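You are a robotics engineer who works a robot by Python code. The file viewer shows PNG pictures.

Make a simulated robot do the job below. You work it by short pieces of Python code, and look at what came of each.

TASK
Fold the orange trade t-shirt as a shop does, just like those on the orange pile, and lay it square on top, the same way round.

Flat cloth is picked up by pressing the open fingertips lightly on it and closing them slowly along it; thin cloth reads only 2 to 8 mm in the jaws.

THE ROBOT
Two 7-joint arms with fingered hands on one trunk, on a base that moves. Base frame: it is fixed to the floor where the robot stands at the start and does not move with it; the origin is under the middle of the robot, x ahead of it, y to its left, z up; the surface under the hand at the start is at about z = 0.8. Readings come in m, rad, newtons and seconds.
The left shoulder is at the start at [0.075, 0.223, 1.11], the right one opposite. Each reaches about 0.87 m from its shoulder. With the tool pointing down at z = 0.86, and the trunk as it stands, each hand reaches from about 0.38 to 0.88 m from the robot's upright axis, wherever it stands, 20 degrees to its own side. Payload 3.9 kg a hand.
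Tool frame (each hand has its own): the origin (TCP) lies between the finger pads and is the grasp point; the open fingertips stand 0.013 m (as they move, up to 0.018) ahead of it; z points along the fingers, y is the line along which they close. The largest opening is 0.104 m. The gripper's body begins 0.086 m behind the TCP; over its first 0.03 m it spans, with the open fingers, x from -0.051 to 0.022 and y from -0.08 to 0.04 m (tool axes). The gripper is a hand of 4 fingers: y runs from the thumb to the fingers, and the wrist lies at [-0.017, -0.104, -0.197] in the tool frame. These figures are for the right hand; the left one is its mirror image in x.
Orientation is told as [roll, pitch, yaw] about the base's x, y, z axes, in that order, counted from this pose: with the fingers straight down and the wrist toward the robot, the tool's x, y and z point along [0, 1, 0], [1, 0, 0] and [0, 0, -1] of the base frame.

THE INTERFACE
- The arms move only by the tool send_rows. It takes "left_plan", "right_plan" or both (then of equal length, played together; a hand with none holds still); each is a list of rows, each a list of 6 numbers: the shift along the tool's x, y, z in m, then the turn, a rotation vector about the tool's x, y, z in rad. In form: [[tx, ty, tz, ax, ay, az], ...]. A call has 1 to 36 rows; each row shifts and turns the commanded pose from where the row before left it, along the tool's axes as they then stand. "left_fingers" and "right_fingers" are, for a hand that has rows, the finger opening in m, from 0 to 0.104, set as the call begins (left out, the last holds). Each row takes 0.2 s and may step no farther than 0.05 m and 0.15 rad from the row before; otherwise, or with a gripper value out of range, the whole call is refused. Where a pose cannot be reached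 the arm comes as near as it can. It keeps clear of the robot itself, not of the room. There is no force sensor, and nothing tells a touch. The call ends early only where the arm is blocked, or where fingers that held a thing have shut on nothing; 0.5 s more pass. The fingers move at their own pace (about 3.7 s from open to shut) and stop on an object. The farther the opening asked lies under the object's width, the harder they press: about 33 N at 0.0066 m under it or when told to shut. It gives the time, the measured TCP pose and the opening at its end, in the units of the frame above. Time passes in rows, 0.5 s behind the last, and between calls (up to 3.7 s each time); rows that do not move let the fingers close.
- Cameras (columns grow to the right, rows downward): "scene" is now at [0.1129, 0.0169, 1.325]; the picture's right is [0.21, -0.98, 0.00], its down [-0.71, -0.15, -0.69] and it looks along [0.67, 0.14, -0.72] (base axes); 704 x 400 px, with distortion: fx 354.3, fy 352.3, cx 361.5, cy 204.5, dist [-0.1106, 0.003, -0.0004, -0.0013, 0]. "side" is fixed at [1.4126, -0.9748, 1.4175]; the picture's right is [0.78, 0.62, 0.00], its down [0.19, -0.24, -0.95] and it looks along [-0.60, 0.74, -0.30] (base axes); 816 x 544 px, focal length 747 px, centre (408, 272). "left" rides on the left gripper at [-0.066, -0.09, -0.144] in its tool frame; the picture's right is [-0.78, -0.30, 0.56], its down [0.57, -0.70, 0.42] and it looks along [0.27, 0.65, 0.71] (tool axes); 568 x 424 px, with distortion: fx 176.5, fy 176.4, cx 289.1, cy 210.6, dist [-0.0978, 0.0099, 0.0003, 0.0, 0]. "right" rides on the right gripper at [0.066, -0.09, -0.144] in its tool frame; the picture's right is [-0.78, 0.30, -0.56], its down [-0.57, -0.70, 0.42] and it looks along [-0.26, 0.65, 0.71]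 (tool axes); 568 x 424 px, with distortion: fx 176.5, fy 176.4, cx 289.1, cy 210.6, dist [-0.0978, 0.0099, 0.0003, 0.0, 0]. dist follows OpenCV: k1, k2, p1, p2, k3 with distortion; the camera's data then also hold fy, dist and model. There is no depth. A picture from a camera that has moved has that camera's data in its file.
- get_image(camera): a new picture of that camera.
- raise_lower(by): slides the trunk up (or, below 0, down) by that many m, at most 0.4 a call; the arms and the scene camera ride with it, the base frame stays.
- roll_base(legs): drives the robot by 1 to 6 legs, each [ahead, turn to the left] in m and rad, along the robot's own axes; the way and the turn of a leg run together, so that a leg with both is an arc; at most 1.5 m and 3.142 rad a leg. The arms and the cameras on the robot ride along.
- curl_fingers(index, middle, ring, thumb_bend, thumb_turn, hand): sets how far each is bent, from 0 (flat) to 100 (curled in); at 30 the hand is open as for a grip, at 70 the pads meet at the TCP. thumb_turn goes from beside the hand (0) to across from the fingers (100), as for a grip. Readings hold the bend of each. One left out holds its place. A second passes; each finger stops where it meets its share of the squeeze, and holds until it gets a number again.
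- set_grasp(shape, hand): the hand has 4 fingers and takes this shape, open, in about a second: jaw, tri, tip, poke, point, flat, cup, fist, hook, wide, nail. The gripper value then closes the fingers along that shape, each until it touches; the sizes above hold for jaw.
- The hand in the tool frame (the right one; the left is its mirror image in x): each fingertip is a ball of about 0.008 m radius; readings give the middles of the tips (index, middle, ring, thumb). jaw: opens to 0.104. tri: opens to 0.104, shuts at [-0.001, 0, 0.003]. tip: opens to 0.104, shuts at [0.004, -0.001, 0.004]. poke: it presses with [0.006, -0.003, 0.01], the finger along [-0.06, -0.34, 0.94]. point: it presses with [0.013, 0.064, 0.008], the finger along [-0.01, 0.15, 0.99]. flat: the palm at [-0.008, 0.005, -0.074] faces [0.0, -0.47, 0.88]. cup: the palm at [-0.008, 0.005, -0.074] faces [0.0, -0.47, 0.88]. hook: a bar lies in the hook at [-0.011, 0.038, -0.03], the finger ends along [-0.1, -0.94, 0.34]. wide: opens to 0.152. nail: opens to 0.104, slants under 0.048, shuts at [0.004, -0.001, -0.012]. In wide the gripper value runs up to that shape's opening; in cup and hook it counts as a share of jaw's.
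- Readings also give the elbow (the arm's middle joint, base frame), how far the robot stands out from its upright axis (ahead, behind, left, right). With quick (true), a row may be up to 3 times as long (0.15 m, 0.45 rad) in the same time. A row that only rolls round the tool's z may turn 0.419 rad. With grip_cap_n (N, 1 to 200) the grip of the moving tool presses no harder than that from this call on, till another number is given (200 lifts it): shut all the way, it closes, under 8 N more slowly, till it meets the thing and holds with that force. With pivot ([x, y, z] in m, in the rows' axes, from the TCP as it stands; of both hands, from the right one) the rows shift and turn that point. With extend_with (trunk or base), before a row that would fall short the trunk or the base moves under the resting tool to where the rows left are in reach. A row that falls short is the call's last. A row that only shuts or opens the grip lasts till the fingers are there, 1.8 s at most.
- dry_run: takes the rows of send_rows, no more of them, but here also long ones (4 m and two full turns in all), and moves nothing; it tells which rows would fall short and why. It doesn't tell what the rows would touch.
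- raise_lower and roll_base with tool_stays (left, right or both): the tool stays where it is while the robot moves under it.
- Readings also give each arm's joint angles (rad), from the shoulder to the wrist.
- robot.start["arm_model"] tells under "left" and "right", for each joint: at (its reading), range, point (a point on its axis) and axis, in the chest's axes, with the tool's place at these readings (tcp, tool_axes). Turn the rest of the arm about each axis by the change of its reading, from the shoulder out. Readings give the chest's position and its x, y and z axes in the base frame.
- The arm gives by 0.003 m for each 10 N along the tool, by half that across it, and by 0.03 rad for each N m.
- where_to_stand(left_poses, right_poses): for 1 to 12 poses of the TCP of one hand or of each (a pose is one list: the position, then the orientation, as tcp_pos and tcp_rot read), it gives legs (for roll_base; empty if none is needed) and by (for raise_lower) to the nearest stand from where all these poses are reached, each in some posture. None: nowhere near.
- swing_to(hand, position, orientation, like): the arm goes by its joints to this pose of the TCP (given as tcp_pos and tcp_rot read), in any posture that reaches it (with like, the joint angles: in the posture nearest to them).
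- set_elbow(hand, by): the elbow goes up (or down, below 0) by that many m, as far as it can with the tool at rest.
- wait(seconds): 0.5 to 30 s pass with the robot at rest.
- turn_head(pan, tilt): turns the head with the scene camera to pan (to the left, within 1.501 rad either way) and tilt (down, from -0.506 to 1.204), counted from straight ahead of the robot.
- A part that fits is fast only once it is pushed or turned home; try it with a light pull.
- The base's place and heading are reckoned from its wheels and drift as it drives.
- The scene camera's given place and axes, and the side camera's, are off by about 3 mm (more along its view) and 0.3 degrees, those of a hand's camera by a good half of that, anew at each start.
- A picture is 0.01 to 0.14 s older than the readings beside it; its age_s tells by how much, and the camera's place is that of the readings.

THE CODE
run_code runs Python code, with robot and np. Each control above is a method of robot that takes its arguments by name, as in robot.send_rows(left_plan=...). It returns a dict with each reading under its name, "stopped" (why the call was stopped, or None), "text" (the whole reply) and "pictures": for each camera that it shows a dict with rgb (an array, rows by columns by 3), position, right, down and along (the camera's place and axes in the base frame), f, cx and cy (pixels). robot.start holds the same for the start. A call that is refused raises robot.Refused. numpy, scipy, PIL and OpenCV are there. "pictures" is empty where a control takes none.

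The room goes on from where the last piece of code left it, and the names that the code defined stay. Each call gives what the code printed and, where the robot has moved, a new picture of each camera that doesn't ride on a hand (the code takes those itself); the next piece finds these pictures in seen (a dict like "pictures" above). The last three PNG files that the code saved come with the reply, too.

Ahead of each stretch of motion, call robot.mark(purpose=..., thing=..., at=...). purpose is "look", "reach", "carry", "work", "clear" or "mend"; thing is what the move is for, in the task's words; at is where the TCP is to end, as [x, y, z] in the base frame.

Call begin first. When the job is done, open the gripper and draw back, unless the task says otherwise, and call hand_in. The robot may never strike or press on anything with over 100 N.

Request:
begin()

```text
The code runs in /workdir/runs/start0.
time_s: 0.0
left_tcp_pos: [0.4657, 0.4016, 1.0346]
left_tcp_rot: [0.009, -0.007, 0.004]
left_width: 0.1036
left_shape: jaw
left_bend: [30.0, 30.0, 30.0, 30.0, 98.0]
left_fingertips: [[-0.012, 0.059, 0.0016], [0.0112, 0.0597, 0.0034], [0.035, 0.06, 0.0003], [0.0004, -0.0598, 0.0011]]
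left_joint angles: [0.267, 0.846, 0.412, 2.248, 0.937, -1.925, 0.332]
left_elbow: [0.165, 0.4431, 0.943]
right_tcp_pos: [0.4565, -0.0776, 1.114]
right_tcp_rot: [-0.004, 0.007, 0.002]
right_width: 0.1036
right_shape: jaw
right_bend: [30.0, 30.0, 30.0, 30.0, 98.0]
right_fingertips: [[0.0123, 0.0592, 0.0026], [-0.0122, 0.0601, 0.0037], [-0.0349, 0.059, -0.0004], [-0.0003, -0.06, 0.0006]]
right_joint angles: [1.449, 1.114, -0.716, 1.984, -1.808, 1.777, -2.051]
right_elbow: [0.3041, -0.4069, 1.1812]
trunk travel left (down, up): [-0.562, 0.378]
robot x, y, heading: [0.0001, -0.0005, 0.002]
stands out: [0.54, 0.24, 0.52, 0.48]
chest position: [-0.0127, 0.0002, 1.1113]
chest axes: [[0.9999, -0.0002, 0.0113], [0.0002, 1.0, 0.0], [-0.0113, 0.0, 0.9999]]
head pan, tilt: [0.211, 0.822]
at 0 s; pictures: scene, side
```

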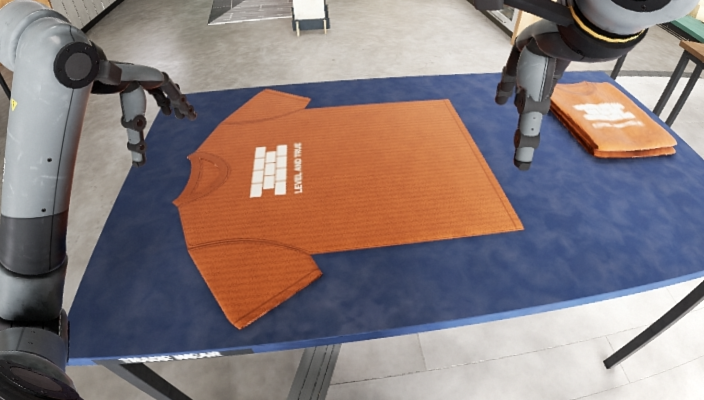

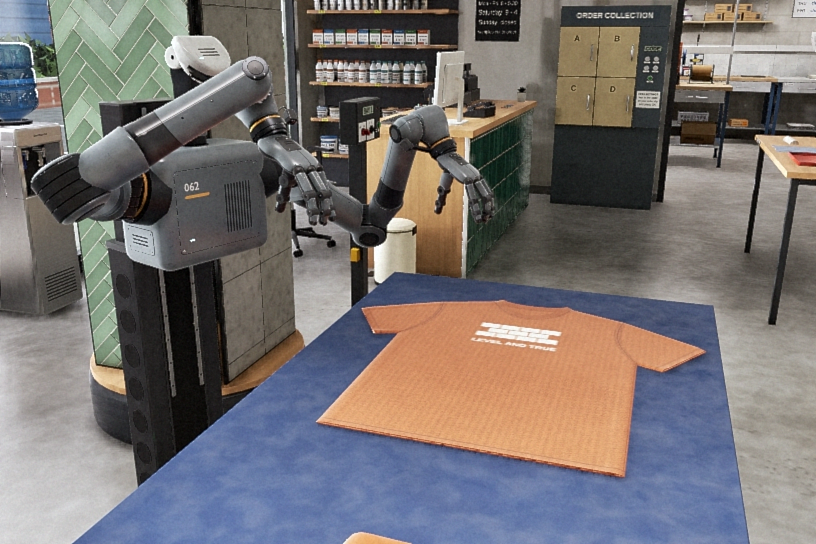

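```python
import numpy as np, cv2
from PIL import Image
st=robot.start
print(st.keys())
for k,v in st['pictures'].items():
    print(k,{a:b for a,b in v.items() if a!='rgb'})
print(st['arm_model'])
print(st['text'])
im=st['pictures']['scene']['rgb']
Image.fromarray(im).resize((1408,800),Image.LANCZOS).save('s0.png')
Image.fromarray(im[60:180,520:704]).resize((184*6,120*6),Image.LANCZOS).save('s0p.png')
```

```text
dict_keys(['stopped', 'text', 'time_s', 'left_tcp_pos', 'left_tcp_rot', 'left_width', 'left_shape', 'left_bend', 'left_fingertips', 'left_joint angles', 'left_elbow', 'right_tcp_pos', 'right_tcp_rot', 'right_width', 'right_shape', 'right_bend', 'right_fingertips', 'right_joint angles', 'right_elbow', 'trunk travel left (down, up)', 'robot x, y, heading', 'stands out', 'chest position', 'chest axes', 'head pan, tilt', 'pictures', 'arm_model'])
scene {'position': array([0.1129, 0.0169, 1.325 ]), 'right': array([ 0.2096, -0.9778,  0.0024]), 'down': array([-0.7085, -0.1536, -0.6888]), 'along': array([ 0.6739,  0.1427, -0.7249]), 'f': 354.3, 'cx': 361.5, 'cy': 204.5, 'fy': 352.3, 'dist': array([-0.1106,  0.003 , -0.0004, -0.0013,  0.    ]), 'model': 'radial', 'age_s': 0.029}
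right {'position': array([ 0.3675, -0.0104,  1.2579]), 'right': array([ 0.3007, -0.7727,  0.5591]), 'down': array([-0.7032, -0.5756, -0.4174]), 'along': array([ 0.6444, -0.2676, -0.7164]), 'f': 176.5, 'cx': 289.1, 'cy': 210.6, 'fy': 176.4, 'dist': array([-0.0978,  0.0099,  0.0003,  0.    ,  0.    ]), 'model': 'radial', 'age_s': 0.046}
left {'position': array([0.3748, 0.3337, 1.177 ]), 'right': array([-0.2898, -0.7727, -0.5647]), 'down': array([-0.7003,  0.5734, -0.4251]), 'along': array([ 0.6522,  0.2722, -0.7074]), 'f': 176.5, 'cx': 289.1, 'cy': 210.6, 'fy': 176.4, 'dist': array([-0.0978,  0.0099,  0.0003,  0.    ,  0.    ]), 'model': 'radial', 'age_s': 0.041}
side {'position': array([ 1.4126, -0.9748,  1.4175]), 'right': array([0.7811, 0.6244, 0.    ]), 'down': array([ 0.1889, -0.2363, -0.9531]), 'along': array([-0.5951,  0.7445, -0.3026]), 'f': 747.3, 'cx': 408.0, 'cy': 272.0, 'age_s': 0.079}
{'left': {'at': [0.26686, 0.84701, 0.4126, 2.24764, 0.93794, -1.92475, 0.33179], 'range': [[-1.15192, 2.96706], [-0.40143, 2.56563], [-2.56563, 2.56563], [0.03491, 2.51327], [-2.86234, 2.86234], [-2.00713, 2.00713], [-3.00197, 3.00197]], 'point': [[0.0825, 0.1535, -0.0028], [0.0879, 0.2228, -0.0022], [0.1068, 0.287, -0.0573], [0.1758, 0.4427, -0.1707], [0.2525, 0.4297, -0.0887], [0.3876, 0.4159, 0.109], [0.42, 0.4164, 0.0645]], 'axis': [[-0.0033, -0.9553, -0.2955], [0.9674, -0.0779, 0.2409], [-0.218, -0.7404, 0.6359], [0.5059, -0.6429, -0.5751], [-0.5141, 0.3106, -0.7995], [-0.2592, -0.9448, -0.2004], [-0.5887, -0.0099, 0.8083]], 'slides': [False, False, False, False, False, False, False], 'tcp': [0.4889, 0.4013, -0.0894], 'tool_axes': [[-0.0043, 0.9999, 0.0091], [0.9999, 0.0044, -0.0163], [-0.0163, 0.0091, -0.9998]]}, 'right': {'at': [1.44862, 1.11317, -0.71541, 1.98409, -1.80746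, 1.77744, -2.05076], 'range': [[-1.15192, 2.96706], [-0.40143, 2.56563], [-2.56563, 2.56563], [0.03491, 2.51327], [-2.86234, 2.86234], [-2.00713, 2.00713], [-3.00197, 3.00197]], 'point': [[0.0825, -0.1536, -0.0028], [0.1031, -0.2178, 0.0142], [0.1624, -0.2801, 0.0252], [0.3177, -0.4067, 0.0664], [0.3703, -0.3238, 0.1226], [0.3833, -0.094, 0.1896], [0.4151, -0.094, 0.1447]], 'axis': [[0.0033, -0.9554, 0.2955], [-0.1326, -0.2933, -0.9468], [0.6835, -0.7188, 0.1269], [-0.4549, -0.2834, 0.8443], [0.2484, 0.87, 0.4259], [-0.7247, 0.4586, -0.5143], [0.5782, -0.0014, -0.8159]], 'slides': [False, False, False, False, False, False, False], 'tcp': [0.4819, -0.0776, -0.01], 'tool_axes': [[-0.002, 1.0, -0.0031], [0.9996, 0.0019, -0.0293], [-0.0293, -0.0032, -0.9996]]}}
time_s: 0.0
left_tcp_pos: [0.4657, 0.4016, 1.0346]
left_tcp_rot: [0.009, -0.007, 0.004]
left_width: 0.1036
left_shape: jaw
left_bend: [30.0, 30.0, 30.0, 30.0, 98.0]
left_fingertips: [[-0.012, 0.059, 0.0016], [0.0112, 0.0597, 0.0034], [0.035, 0.06, 0.0003], [0.0004, -0.0598, 0.0011]]
left_joint angles: [0.267, 0.846, 0.412, 2.248, 0.937, -1.925, 0.332]
left_elbow: [0.165, 0.4431, 0.943]
right_tcp_pos: [0.4565, -0.0776, 1.114]
right_tcp_rot: [-0.004, 0.007, 0.002]
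right_width: 0.1036
right_shape: jaw
right_bend: [30.0, 30.0, 30.0, 30.0, 98.0]
right_fingertips: [[0.0123, 0.0592, 0.0026], [-0.0122, 0.0601, 0.0037], [-0.0349, 0.059, -0.0004], [-0.0003, -0.06, 0.0006]]
right_joint angles: [1.449, 1.114, -0.716, 1.984, -1.808, 1.777, -2.051]
right_elbow: [0.3041, -0.4069, 1.1812]
trunk travel left (down, up): [-0.562, 0.378]
robot x, y, heading: [0.0001, -0.0005, 0.002]
stands out: [0.54, 0.24, 0.52, 0.48]
chest position: [-0.0127, 0.0002, 1.1113]
chest axes: [[0.9999, -0.0002, 0.0113], [0.0002, 1.0, 0.0], [-0.0113, 0.0, 0.9999]]
head pan, tilt: [0.211, 0.822]
at 0 s; pictures: s0.png, s0p.png
```

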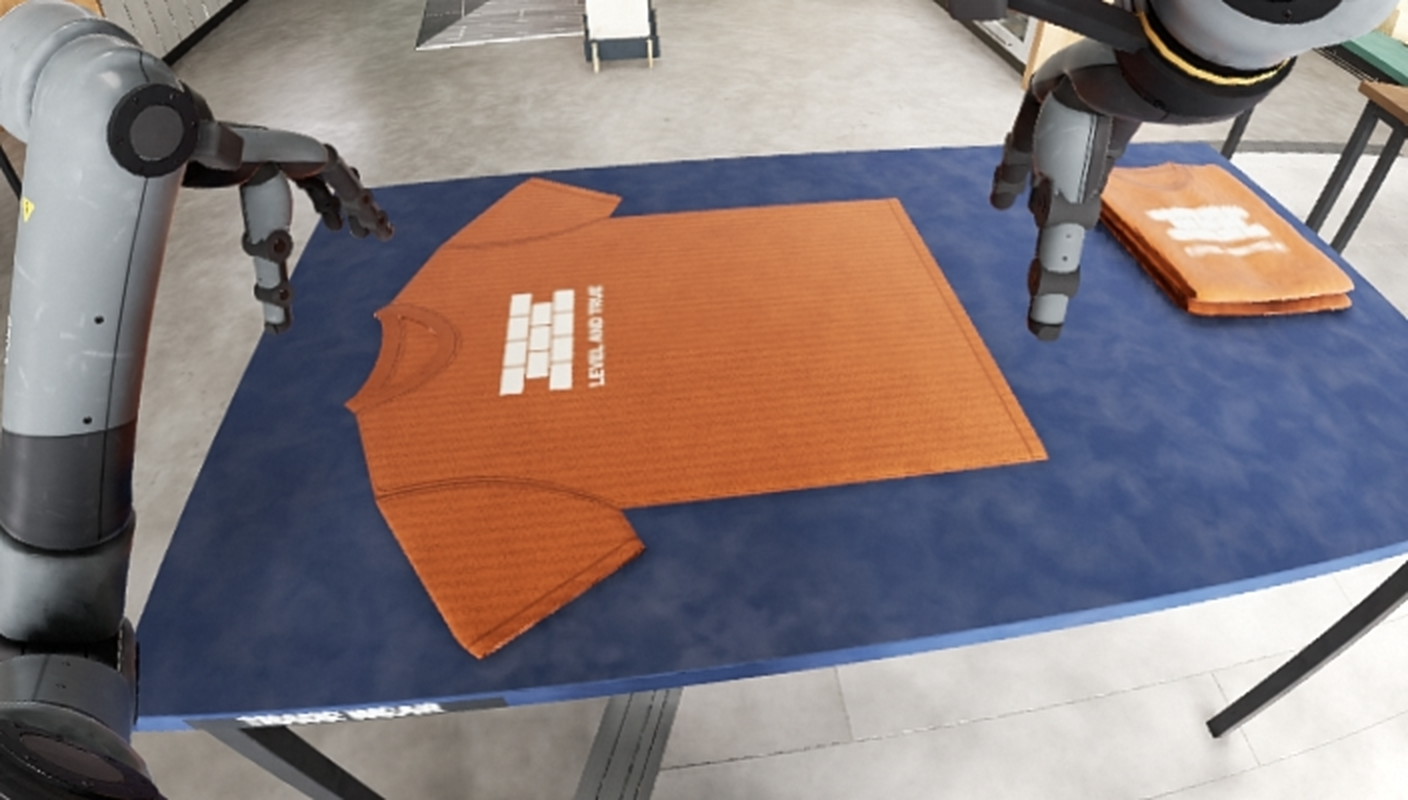

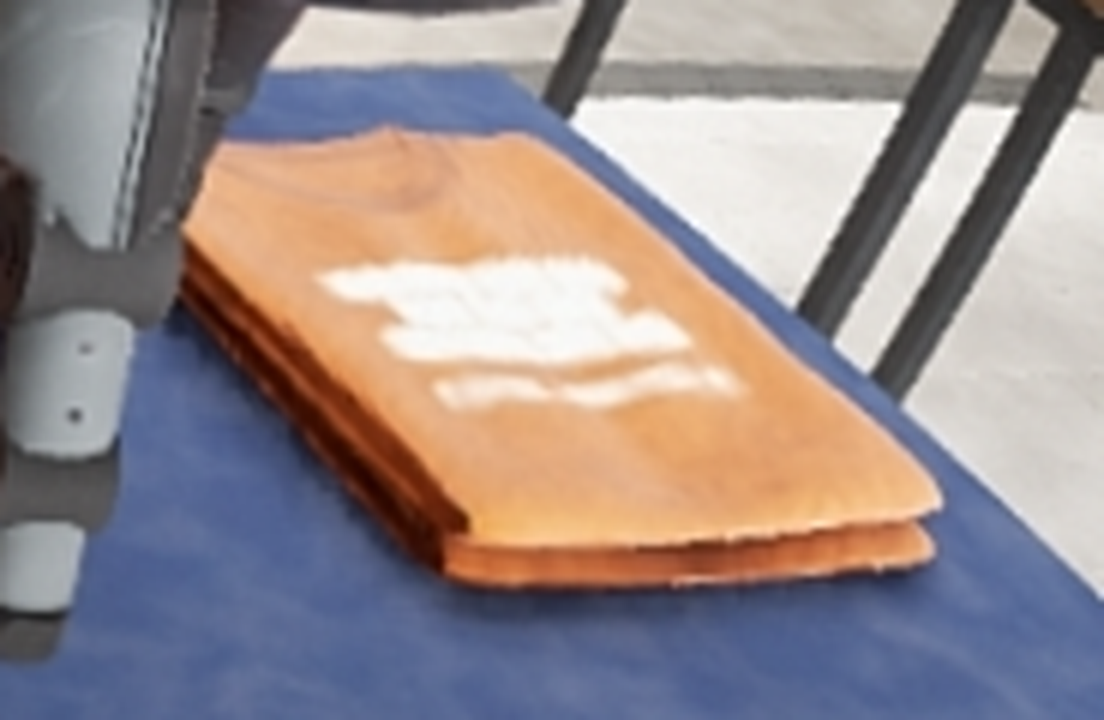

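```python
def K(c):
    return np.array([[c['f'],0,c['cx']],[0,c.get('fy',c['f']),c['cy']],[0,0,1.]])
def Rm(c): return np.array([c['right'],c['down'],c['along']])
def ray(c,u,v):
    d=np.array(c.get('dist',np.zeros(5)),float)
    p=cv2.undistortPointsIter(np.array([[[u,v]]],float),K(c),d,None,None,(3,100,1e-9))[0,0]
    r=Rm(c).T@np.array([p[0],p[1],1.]); return r/np.linalg.norm(r)
def hit(c,u,v,z):
    r=ray(c,u,v); t=(z-c['position'][2])/r[2]; return c['position']+t*r
def proj(c,P):
    P=np.atleast_2d(P).astype(float); Q=(P-c['position'])@Rm(c).T
    x=Q[:,0]/Q[:,2]; y=Q[:,1]/Q[:,2]
    d=np.array(c.get('dist',np.zeros(5)),float)
    r2=x*x+y*y; f=1+d[0]*r2+d[1]*r2**2+d[4]*r2**3
    xd=x*f+2*d[2]*x*y+d[3]*(r2+2*x*x); yd=y*f+d[2]*(r2+2*y*y)+2*d[3]*x*y
    u=c['f']*xd+c['cx']; v=c.get('fy',c['f'])*yd+c['cy']
    bad=(Q[:,2]<=0.01)|((r2>3.0) if abs(d[0]+0.1106)<1e-3 else (r2>9))
    u[bad]=-1000; v[bad]=-1000
    return np.stack([u,v],1)
def tri(obs):
    A=np.zeros((3,3)); b=np.zeros(3)
    for c,u,v in obs:
        r=ray(c,u,v); M=np.eye(3)-np.outer(r,r); A+=M; b+=M@c['position']
    P=np.linalg.solve(A,b)
    return P,[np.round(proj(c,P)[0]-[u,v],1) for c,u,v in obs]
def top(c,z,xr=(0.2,1.4),yr=(-1.1,0.8),s=700,grid=0.1,name=None):
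    # picture: up = +x, left = +y
    H=int((xr[1]-xr[0])*s); W=int((yr[1]-yr[0])*s)
    X=xr[1]-(np.arange(H)+.5)/s; Y=yr[1]-(np.arange(W)+.5)/s
    XX,YY=np.meshgrid(X,Y,indexing='ij')
    uv=proj(c,np.stack([XX.ravel(),YY.ravel(),np.full(XX.size,z)],1)).astype(np.float32)
    o=cv2.remap(c['rgb'],uv[:,0].reshape(H,W),uv[:,1].reshape(H,W),cv2.INTER_CUBIC)
    if grid:
        g=o.copy()
        for x in np.arange(np.ceil(xr[0]/grid)*grid,xr[1],grid):
            r=int((xr[1]-x)*s); cv2.line(g,(0,r),(W,r),(255,255,255),1); cv2.putText(o,'%.2f'%x,(2,r-2),0,0.4,(0,255,0),1);cv2.putText(g,'%.2f'%x,(2,r-2),0,0.4,(0,255,0),1)
        for y in np.arange(np.ceil(yr[0]/grid)*grid,yr[1],grid):
            q=int((yr[1]-y)*s); cv2.line(g,(q,0),(q,H),(255,255,255),1); cv2.putText(o,'%.2f'%y,(q+2,12),0,0.4,(0,255,0),1);cv2.putText(g,'%.2f'%y,(q+2,12),0,0.4,(0,255,0),1)
        o=cv2.addWeighted(o,0.7,g,0.3,0)
    if name: Image.fromarray(o).save(name)
    return o
P0=st['pictures']; sc=P0['scene']; sd=P0['side']
pairs={'hem near':((523.5,229.5),(317,421)),'hem far':((448.5,99),(625.5,476)),'near sleeve tip':((239.5,329),(362,308)),'far sleeve tip':((266,89),(705,351)),'far sleeve low':((310.5,98.5),(663,372)),'near sl low':((322.5,274),(374,333)),'table corner far-left':((161,108),(714,305))}
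for k,(a,b) in pairs.items():
    print(k,tri([(sc,*a),(sd,*b)]))
top(sc,0.8,name='t0.png'); top(sd,0.8,name='t1.png')
Image.fromarray(np.hstack([P0['left']['rgb'],P0['right']['rgb']])).save('h0.png')
```

```text
hem near (array([ 0.59935645, -0.20267308,  0.80393639]), [array([-0.6, -0.6]), array([-0.9,  0.4])])
hem far (array([ 1.06818935, -0.03820756,  0.80455329]), [array([-0.2, -0.4]), array([-0.5,  0.6])])
near sleeve tip (array([0.29585229, 0.24831796, 0.80363328]), [array([-0.1, -0.2]), array([-0.1,  0.1])])
far sleeve tip (array([1.00908397, 0.50243271, 0.80327897]), [array([0.2, 0.4]), array([ 0.4, -0.6])])
far sleeve low (array([0.97918377, 0.35082418, 0.80346193]), [array([0.2, 0.5]), array([ 0.5, -0.7])])
near sl low (array([0.4206361 , 0.14953373, 0.80426174]), [array([0.2, 0.3]), array([ 0.3, -0.1])])
table corner far-left (array([0.91906328, 0.83863685, 0.77266833]), [array([-2. , -3.8]), array([-2.5,  4.7])])
at 0 s; pictures: t0.png, t1.png, h0.png
```

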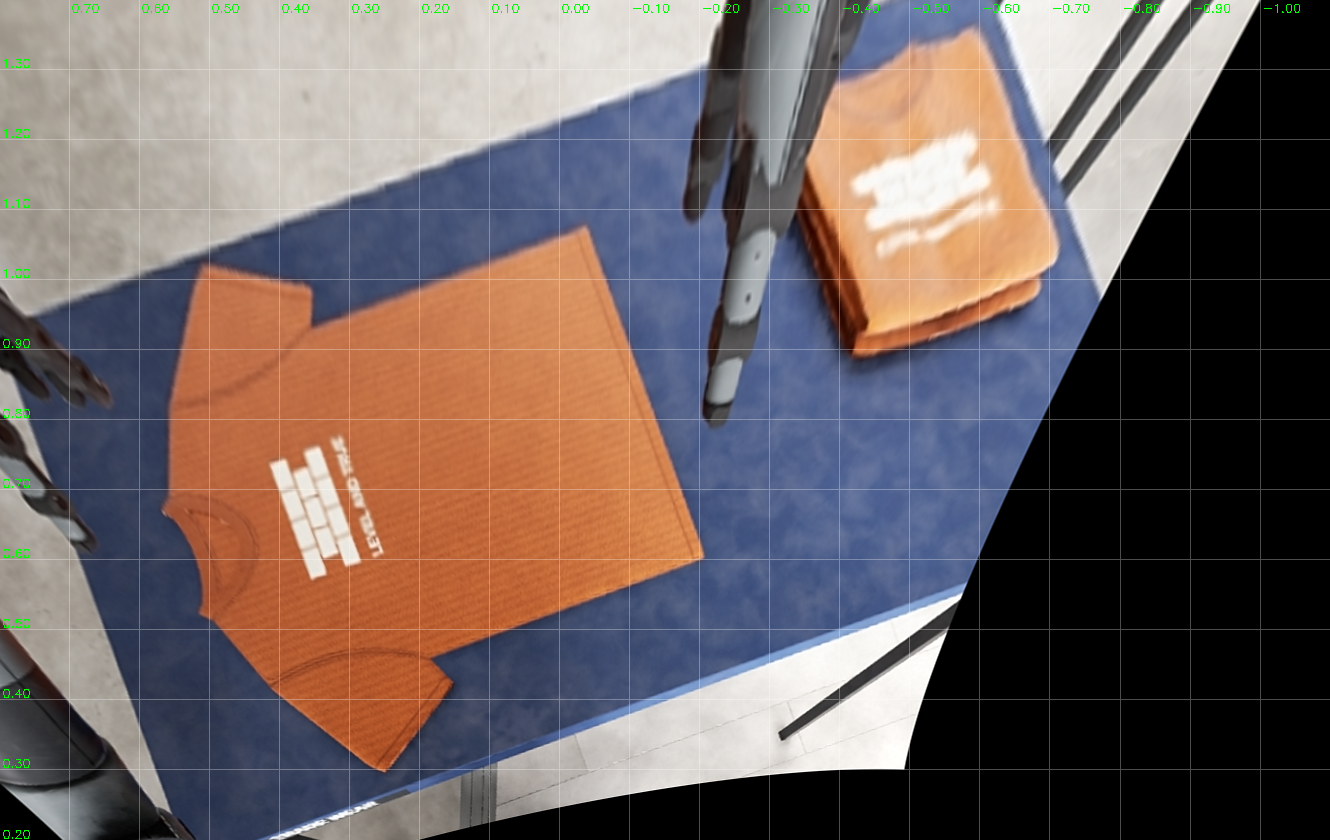

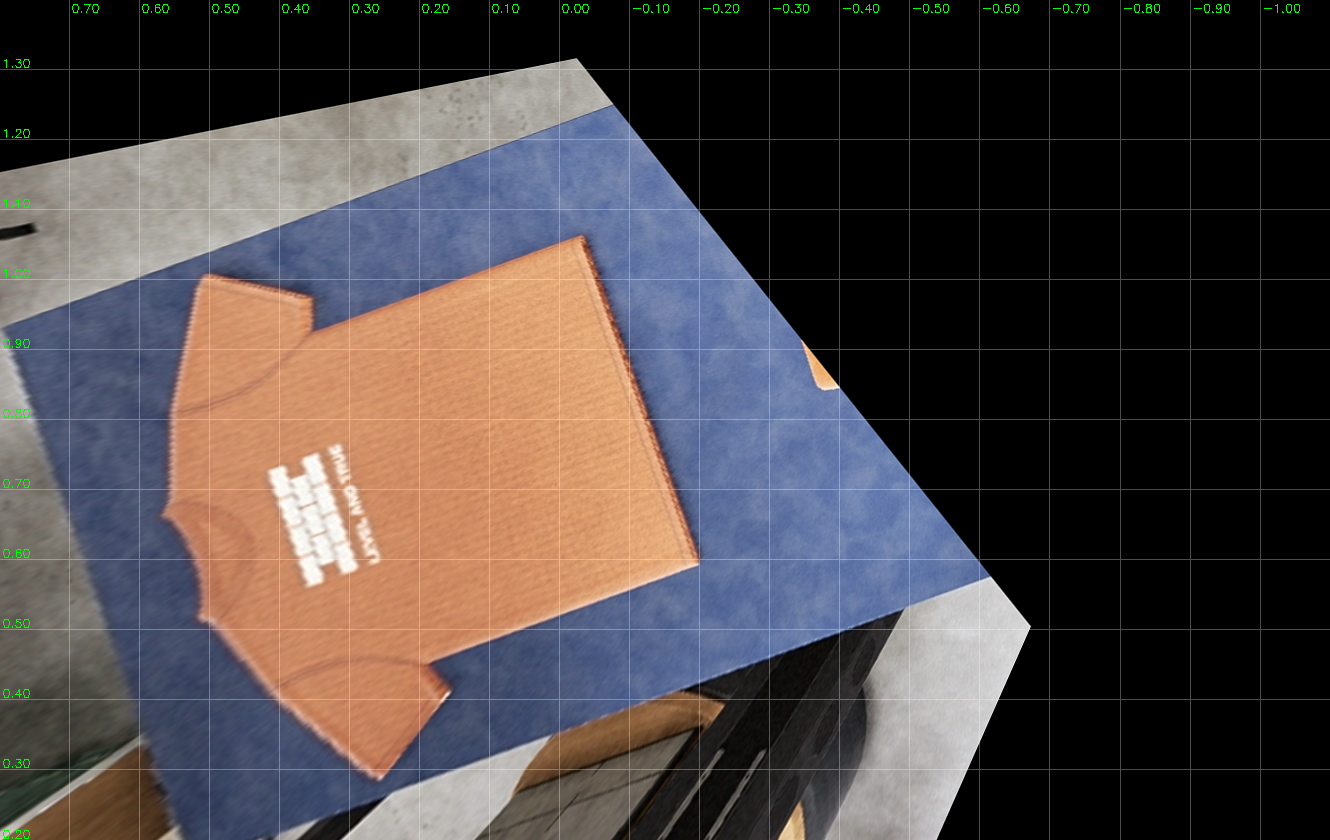

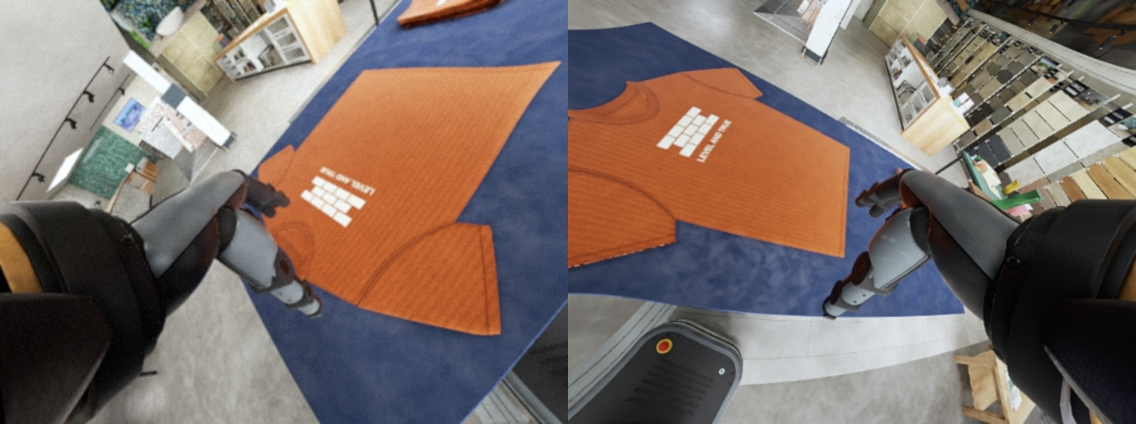

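```python
def crop(c,x0,y0,x1,y1,k,name=None):
    im=Image.fromarray(c['rgb'][y0:y1,x0:x1]).resize(((x1-x0)*k,(y1-y0)*k),Image.BICUBIC)
    if name: im.save(name)
    return np.array(im)
crop(sd,300,280,720,490,3,'a.png')
crop(sd,20,20,420,544,2,'b.png')
crop(P0['left'],370,0,520,50,8,'c.png')
print([m for m in dir(robot) if not m.startswith('_')])
```

```text
['Refused', 'start']
at 0 s; pictures: a.png, b.png, c.png
```

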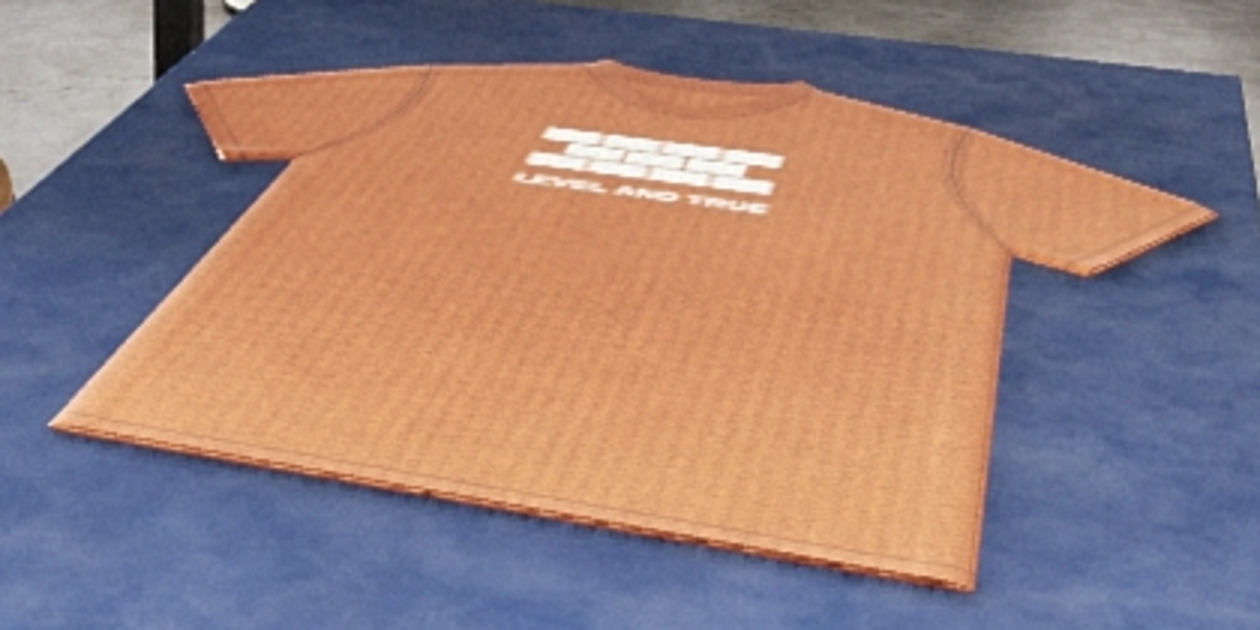

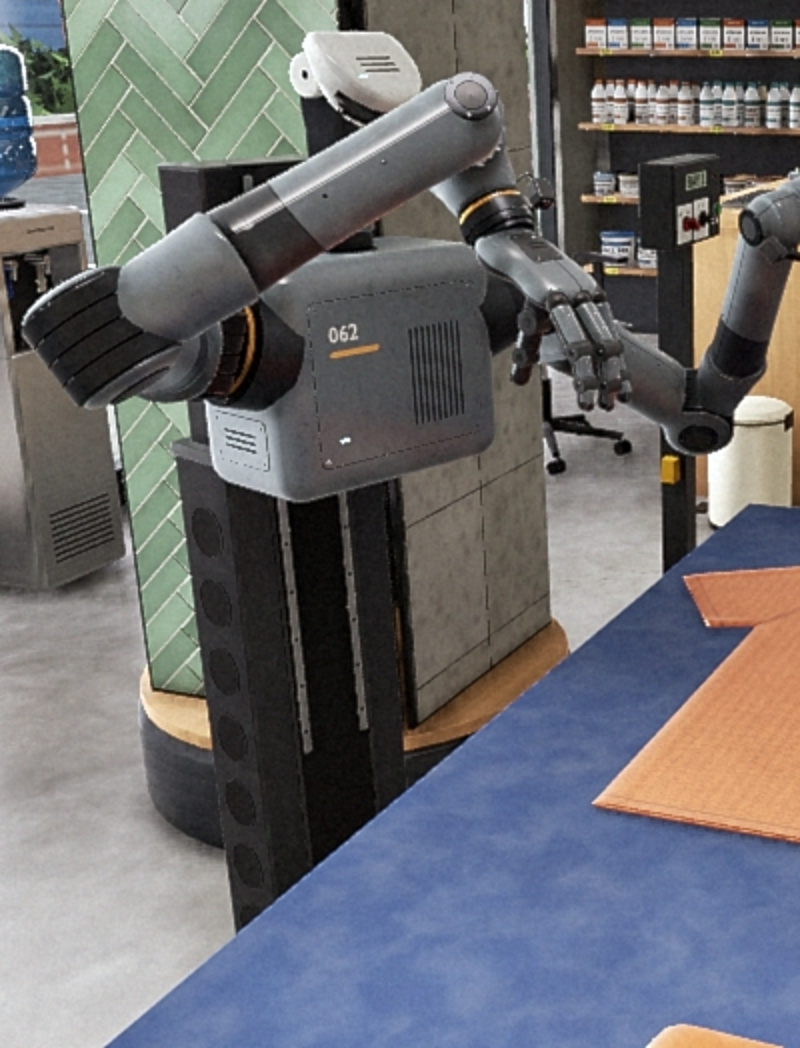

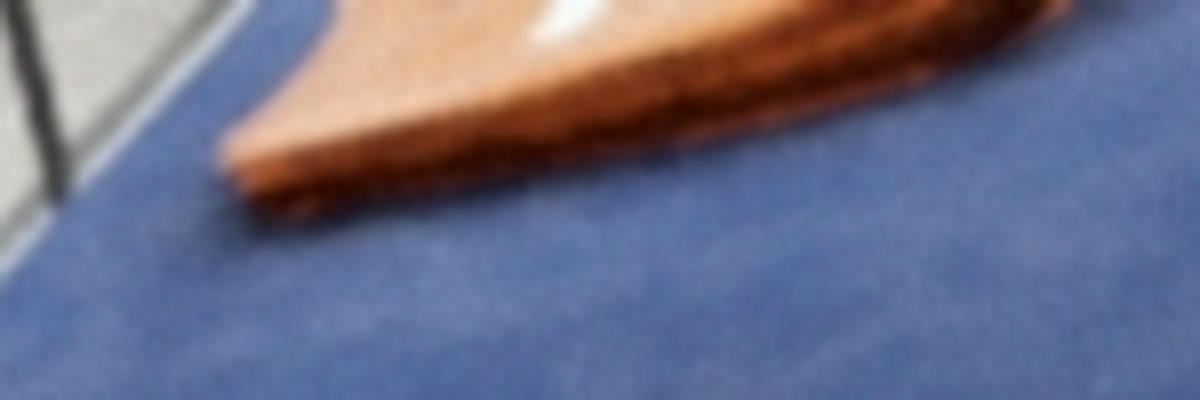

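```python
# table edge directions
a=hit(sc,130,354,0.8); b=hit(sc,690,274,0.8); print(a,b,np.degrees(np.arctan2(b[0]-a[0],a[1]-b[1])))
a=hit(sd,714,305,0.8); b=hit(sd,749,543,0.8); print(a,b,np.degrees(np.arctan2(b[0]-a[0],a[1]-b[1])))
TH=np.radians(19.3)
U=np.array([np.cos(TH),np.sin(TH),0]); V=np.array([-np.sin(TH),np.cos(TH),0]); Z=np.array([0,0,1.])
def W(u,v,z): return u*U+v*V+z*Z
def T(p): p=np.asarray(p); return np.array([p@U,p@V,p[2]])
def topT(c,z,ur=(0.25,1.2),vr=(-1.1,0.5),s=800,grid=0.1,name=None):
    H=int((ur[1]-ur[0])*s); Wd=int((vr[1]-vr[0])*s)
    X=ur[1]-(np.arange(H)+.5)/s; Y=vr[1]-(np.arange(Wd)+.5)/s
    XX,YY=np.meshgrid(X,Y,indexing='ij')
    P=XX.reshape(-1,1)*U+YY.reshape(-1,1)*V+z*Z
    uv=proj(c,P).astype(np.float32)
    o=cv2.remap(c['rgb'],uv[:,0].reshape(H,Wd),uv[:,1].reshape(H,Wd),cv2.INTER_CUBIC)
    if grid:
        g=o.copy(); tx=[]
        for x in np.arange(np.ceil(ur[0]/grid-1e-6)*grid,ur[1],grid):
            r=int(round((ur[1]-x)*s)); cv2.line(g,(0,r),(Wd,r),(255,255,255),1); tx.append(('%.2f'%x,(2,r-2)))
        for y in np.arange(np.ceil(vr[0]/grid-1e-6)*grid,vr[1],grid):
            q=int(round((vr[1]-y)*s)); cv2.line(g,(q,0),(q,H),(255,255,255),1); tx.append(('%.2f'%y,(q+2,12)))
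        o=cv2.addWeighted(o,0.7,g,0.3,0)
        for t,p in tx: cv2.putText(o,t,p,0,0.4,(0,255,0),1)
    if name: Image.fromarray(o).save(name)
    return o
topT(sc,0.804,name='a.png')
topT(sd,0.804,vr=(-0.8,0.5),name='b.png')
topT(P0['right'],0.22,ur=(-0.2,0.6),vr=(-0.5,0.5),name='c.png')
# pile corners
for nm,(x,y) in dict(top_nl=(465,537),top_nr=(940,500),top_fr=(530,135),bot_nl=(450,580),bot_nr=(935,555),collar_r=(390,128)).items():
    for z in (0.805,0.82,0.835):
        print(nm,z,np.round(T(hit(sc,520+x/6-.5,60+y/6-.5,z)),3))
print(tri([(sc,520+465/6-.5,60+537/6-.5),(sd,355,532)]))
```

```text
[0.21386701 0.40057832 0.8       ] [ 0.55287226 -0.54261664  0.8       ] 19.769566001501534
[0.93442265 0.79829664 0.8       ] [ 1.25049328 -0.07581185  0.8       ] 19.87958504284315
top_nl 0.805 [ 0.724 -0.71   0.805]
top_nl 0.82 [ 0.706 -0.69   0.82 ]
top_nl 0.835 [ 0.688 -0.67   0.835]
top_nr 0.805 [ 0.732 -0.999  0.805]
top_nr 0.82 [ 0.714 -0.971  0.82 ]
top_nr 0.835 [ 0.696 -0.943  0.835]
top_fr 0.805 [ 1.077 -1.     0.805]
top_fr 0.82 [ 1.05  -0.972  0.82 ]
top_fr 0.835 [ 1.022 -0.943  0.835]
bot_nl 0.805 [ 0.696 -0.684  0.805]
bot_nl 0.82 [ 0.68  -0.665  0.82 ]
bot_nl 0.835 [ 0.663 -0.646  0.835]
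bot_nr 0.805 [ 0.693 -0.96   0.805]
bot_nr 0.82 [ 0.676 -0.932  0.82 ]
bot_nr 0.835 [ 0.66  -0.905  0.835]
collar_r 0.805 [ 1.085 -0.907  0.805]
collar_r 0.82 [ 1.057 -0.882  0.82 ]
collar_r 0.835 [ 1.029 -0.856  0.835]
(array([ 0.87385181, -0.40596117,  0.83336663]), [array([-0.1, -0.1]), array([-0.3,  0.1])])
at 0 s; pictures: a.png, b.png, c.png
```

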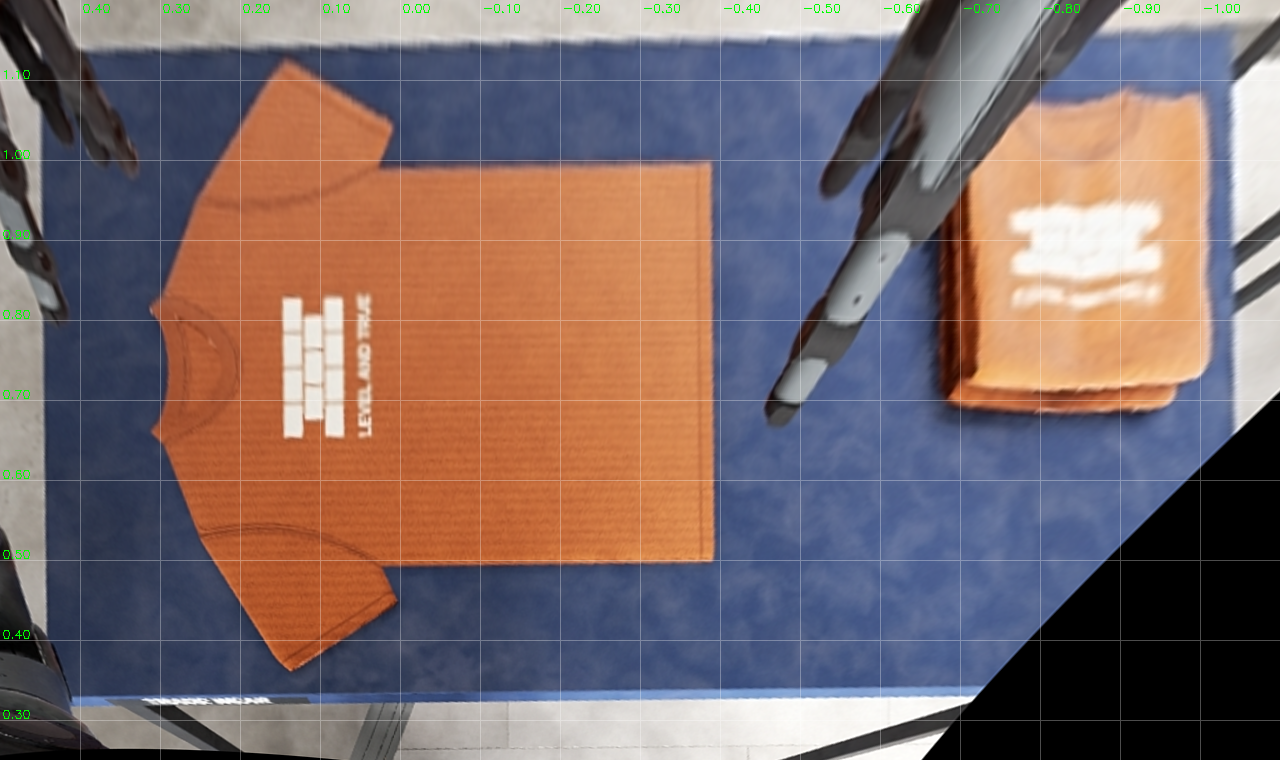

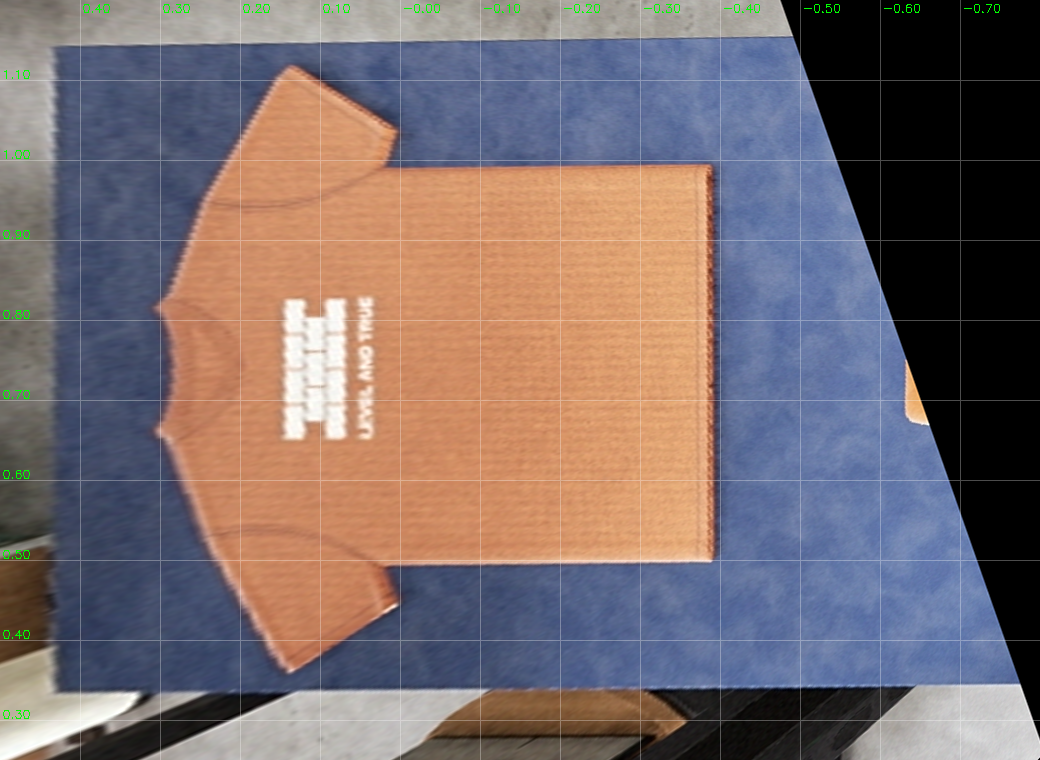

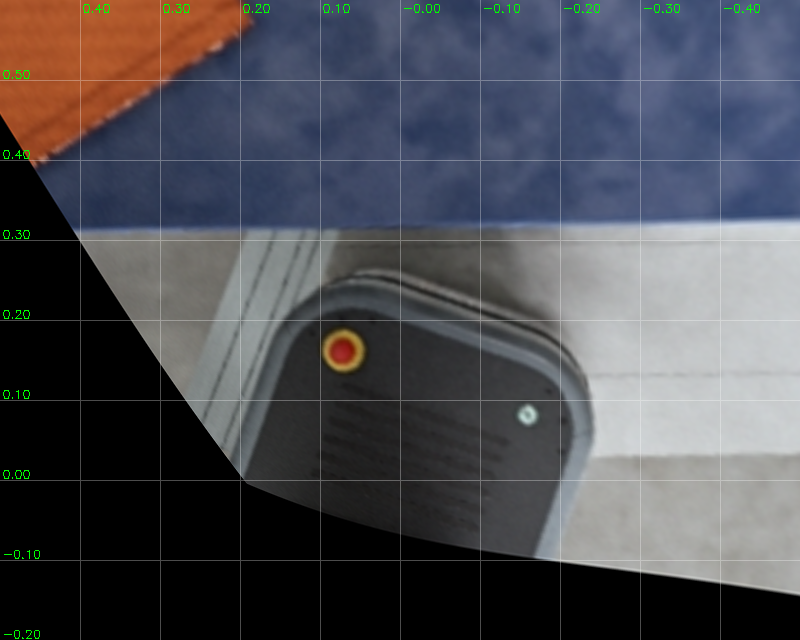

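```python
from scipy.spatial.transform import Rotation as Rot, Slerp
from scipy.optimize import least_squares
TH=np.radians(19.8)
U=np.array([np.cos(TH),np.sin(TH),0]); V=np.array([-np.sin(TH),np.cos(TH),0])
R0=np.array([[0,1,0],[1,0,0],[0,0,-1.]]).T
def Rrpy(r): return Rot.from_euler('xyz',r).as_matrix()@R0
def rpy(R): return Rot.from_matrix(R@R0.T).as_euler('xyz')
def RT(yaw=0,tilt=0,roll=0): # degrees, in table frame; tilt>0: fingers lean toward the finger side (forward)
    return Rot.from_euler('z',TH+np.radians(yaw)).as_matrix()@Rot.from_euler('y',-np.radians(tilt)).as_matrix()@Rot.from_euler('x',np.radians(roll)).as_matrix()@R0
AM={h:{k:np.array(v) for k,v in st['arm_model'][h].items()} for h in ('left','right')}
def rod(a,t):
    a=a/np.linalg.norm(a); Kx=np.array([[0,-a[2],a[1]],[a[2],0,-a[0]],[-a[1],a[0],0]])
    return np.eye(3)+np.sin(t)*Kx+(1-np.cos(t))*Kx@Kx
def fk(h,q,full=False):
    m=AM[h]; R=np.eye(3); t=np.zeros(3); pts=[]; ax=[]
    for i in range(7):
        pts.append(R@m['point'][i]+t); ax.append(R@m['axis'][i])
        Ri=rod(m['axis'][i],q[i]-m['at'][i]); ti=m['point'][i]-Ri@m['point'][i]
        t=R@ti+t; R=R@Ri
    p=R@m['tcp']+t; Rt=R@m['tool_axes'].T
    return (p,Rt,np.array(pts),np.array(ax)) if full else (p,Rt)
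def chest(u,v,head,z):
    # robot at (u,v) table frame, heading deg from table normal
    Rb=Rot.from_euler('z',TH+np.radians(head)).as_matrix()
    return W(u,v,0)+Rb@np.array([-0.0127,0,z]), Rb@Rot.from_euler('y',-0.0113).as_matrix()
def ik(h,p,R,ch,q0,wreg=0.002):
    c,Rc=ch; pl=Rc.T@(p-c); Rl=Rc.T@R
    lo,hi=AM[h]['range'].T; lo=lo+0.04; hi=hi-0.04
    q0=np.clip(q0,lo+1e-3,hi-1e-3); mid=(lo+hi)/2
    def f(q):
        a,b=fk(h,q)
        return np.r_[a-pl,0.3*Rot.from_matrix(b@Rl.T).as_rotvec(),wreg*(q-q0),0.002*((q-mid)/(hi-mid))**3]
    s=least_squares(f,q0,bounds=(lo,hi),max_nfev=40)
    return s.x,np.linalg.norm(s.fun[:3]),np.linalg.norm(s.fun[3:6])/0.3
def elbow(h,q,ch):
    return ch[0]+ch[1]@fk(h,q,True)[2][3]
def checkpath(h,poses,ch,q0,verbose=True):
    q=np.array(q0); out=[]
    for p,R in poses:
        q,ep,er=ik(h,p,R,ch,q); out.append((q,ep,er))
        if verbose: print(h[0],np.round(T(p),2),'err %.3f %.2f'%(ep,er),np.round(q,2),'elb',np.round(T(elbow(h,q,ch)),2))
    return out
print(np.array(st['chest axes']).T, chest(0,0,-19.8,1.1113)[1])
for h in ('left','right'):
    p,R=fk(h,st[h+'_joint angles']); Rc=np.array(st['chest axes']).T
    print(np.array(st['chest position'])+Rc@p, st[h+'_tcp_pos'], rpy(Rc@R), st[h+'_tcp_rot'])
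    print(np.array(st['chest position'])+Rc.T@p, rpy(Rc.T@R))
for nm,(a,b) in pairs.items(): print(nm,np.round(T(tri([(sc,*a),(sd,*b)])[0]),3))
topT(sc,0.804,ur=(0.3,1.2),vr=(-0.5,0.5),s=1200,grid=0.05,name='a.png');
```

```text
[[ 9.999e-01  2.000e-04 -1.130e-02]
 [-2.000e-04  1.000e+00  0.000e+00]
 [ 1.130e-02  0.000e+00  9.999e-01]] [[ 0.99993616  0.         -0.01129976]
 [ 0.          1.          0.        ]
 [ 0.01129976  0.          0.99993616]]
[0.47728251 0.4011698  1.02722503] [0.4657, 0.4016, 1.0346] [0.0088471  0.00508072 0.00431792] [0.009, -0.007, 0.004]
[0.47509692 0.40136538 1.01617501] [0.00894924 0.02768179 0.00471961]
[ 0.46953414 -0.0777655   1.10680607] [0.4565, -0.0776, 1.114] [-0.00356263  0.01717834  0.00106006] [-0.004, 0.007, 0.002]
[ 0.46934056 -0.07757262  1.09590867] [-0.00353413  0.03977962  0.00146089]
hem near [ 0.495 -0.394  0.804]
hem far [ 0.992 -0.398  0.805]
near sleeve tip [0.362 0.133 0.804]
far sleeve tip [1.12  0.131 0.803]
far sleeve low [ 1.04  -0.002  0.803]
near sl low [ 0.446 -0.002  0.804]
table corner far-left [1.149 0.478 0.773]
at 0 s; pictures: a.png
```

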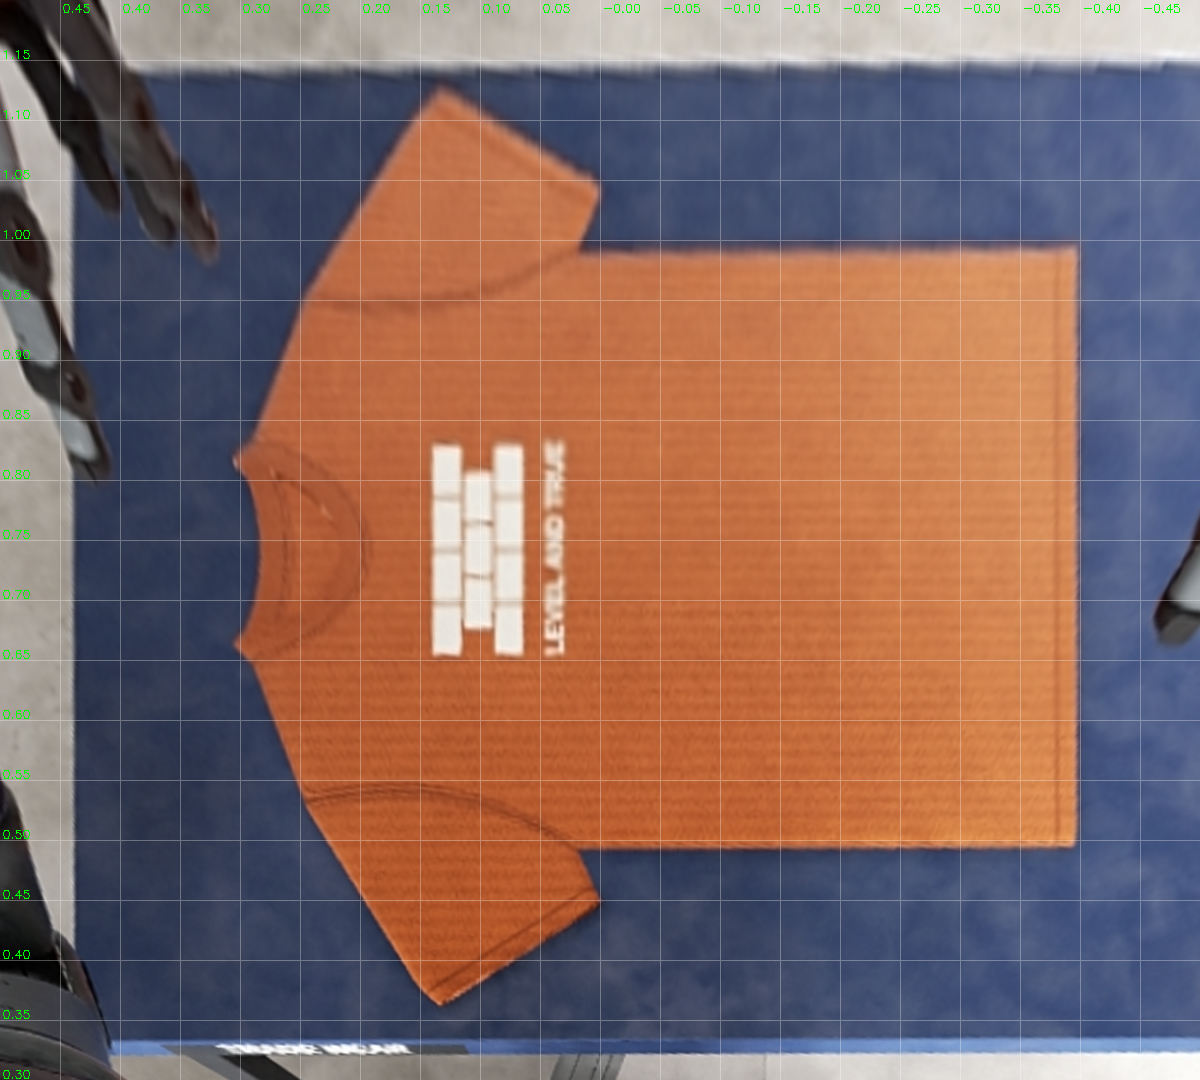

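```python
def tips(r,h):
    p=np.array(r[h+'_tcp_pos']); R=Rrpy(r[h+'_tcp_rot'])
    return p+np.array(r[h+'_fingertips'])@R.T
def overlay(c,pts,box,k,name=None,rad=0.008):
    x0,y0,x1,y1=box
    im=crop(c,x0,y0,x1,y1,k).copy()
    for P in pts:
        uv=proj(c,P)[0]; d=(P-c['position'])@c['along']
        cv2.circle(im,(int((uv[0]-x0+.5)*k),int((uv[1]-y0+.5)*k)),max(2,int(rad*c['f']/d*k)),(0,255,0),1)
    if name: Image.fromarray(im).save(name)
    return im
pts=np.vstack([tips(st,'left'),tips(st,'right')])
overlay(sd,pts,(260,150,520,250),5,'a.png'); overlay(sc,pts,(100,60,580,190),3,'b.png')
ch=chest(0.11,0,0,1.15)
for h,v in (('left',0.245),('right',-0.37)):
    ps=[(W(0.7,v,0.95),RT()),(W(0.88,v,0.82),RT()),(W(0.93,v,1.0),RT(0,25)),(W(0.97,v,1.2),RT(0,45)),(W(1.0,v,1.33),RT(0,55)),(W(0.85,v,1.18),RT(0,45)),(W(0.7,v,1.03),RT(0,30)),(W(0.58,v,0.92),RT(0,20)),(W(0.48,v,0.83),RT(0,15))]
    checkpath(h,ps,ch,st[h+'_joint angles'])
```

```text
l [0.7  0.24 0.95] err 0.000 0.00 [ 0.44  0.7  -0.25  2.05  0.54 -1.61  0.6 ] elb [0.33 0.39 0.96]
l [0.88 0.24 0.82] err 0.000 0.00 [ 0.85  0.47 -0.5   1.01  0.52 -1.03  0.41] elb [0.43 0.3  1.  ]
l [0.93 0.24 1.  ] err 0.000 0.00 [ 0.87  0.55 -0.4   1.26  0.33 -0.91  0.53] elb [0.43 0.33 1.02]
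l [0.97 0.24 1.2 ] err 0.000 0.00 [ 1.12  0.58 -0.36  1.17  0.25 -0.76  0.55] elb [0.46 0.31 1.09]
l [1.   0.24 1.33] err 0.000 0.00 [ 1.43  0.55 -0.39  0.82  0.28 -0.58  0.5 ] elb [0.48 0.28 1.17]
l [0.85 0.25 1.18] err 0.000 0.00 [ 0.75  0.68 -0.24  1.79  0.19 -1.02  0.63] elb [0.4  0.37 1.01]
l [0.7  0.24 1.03] err 0.000 0.00 [ 0.22  0.7  -0.19  2.3   0.18 -1.24  0.66] elb [0.27 0.4  0.94]
l [0.58 0.24 0.92] err 0.010 0.01 [-0.15 -0.36 -0.08  2.47 -0.2  -1.34 -0.27] elb [0.17 0.12 0.88]
l [0.48 0.25 0.83] err 0.017 0.04 [-0.59  1.53 -0.47  2.47 -0.54 -0.78  1.8 ] elb [0.13 0.51 1.13]
r [ 0.7  -0.37  0.95] err 0.000 0.00 [ 0.83  1.63 -0.89  1.65 -1.64  0.84 -2.81] elb [ 0.27 -0.5   1.19]
r [ 0.88 -0.37  0.82] err 0.021 0.09 [ 1.18  0.97 -1.42  0.78 -1.57  0.59 -2.96] elb [ 0.43 -0.4   1.12]
r [ 0.93 -0.37  1.  ] err 0.006 0.03 [ 1.32  1.14 -1.38  0.92 -1.57  0.37 -2.96] elb [ 0.41 -0.42  1.18]
r [ 0.97 -0.37  1.2 ] err 0.008 0.04 [ 1.55  1.16 -1.39  0.84 -1.57  0.25 -2.96] elb [ 0.41 -0.41  1.23]
r [ 1.   -0.37  1.33] err 0.023 0.09 [ 1.72  1.05 -1.43  0.64 -1.57  0.2  -2.96] elb [ 0.43 -0.37  1.26]
r [ 0.85 -0.37  1.18] err 0.000 0.00 [ 1.53  1.6  -1.37  1.48 -2.05  0.31 -2.39] elb [ 0.31 -0.48  1.25]
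r [ 0.7  -0.37  1.03] err 0.000 0.00 [ 1.35  1.97 -1.45  2.01 -2.22  0.36 -2.14] elb [ 0.2  -0.5   1.25]
r [ 0.58 -0.37  0.92] err 0.000 0.00 [ 1.32  2.17 -1.69  2.31 -2.52  0.34 -1.92] elb [ 0.14 -0.49  1.26]
r [ 0.48 -0.37  0.83] err 0.000 0.00 [ 1.69  2.4  -2.38  2.4  -2.82  0.3  -2.  ] elb [ 0.08 -0.48  1.21]
at 0 s; pictures: a.png, b.png
```

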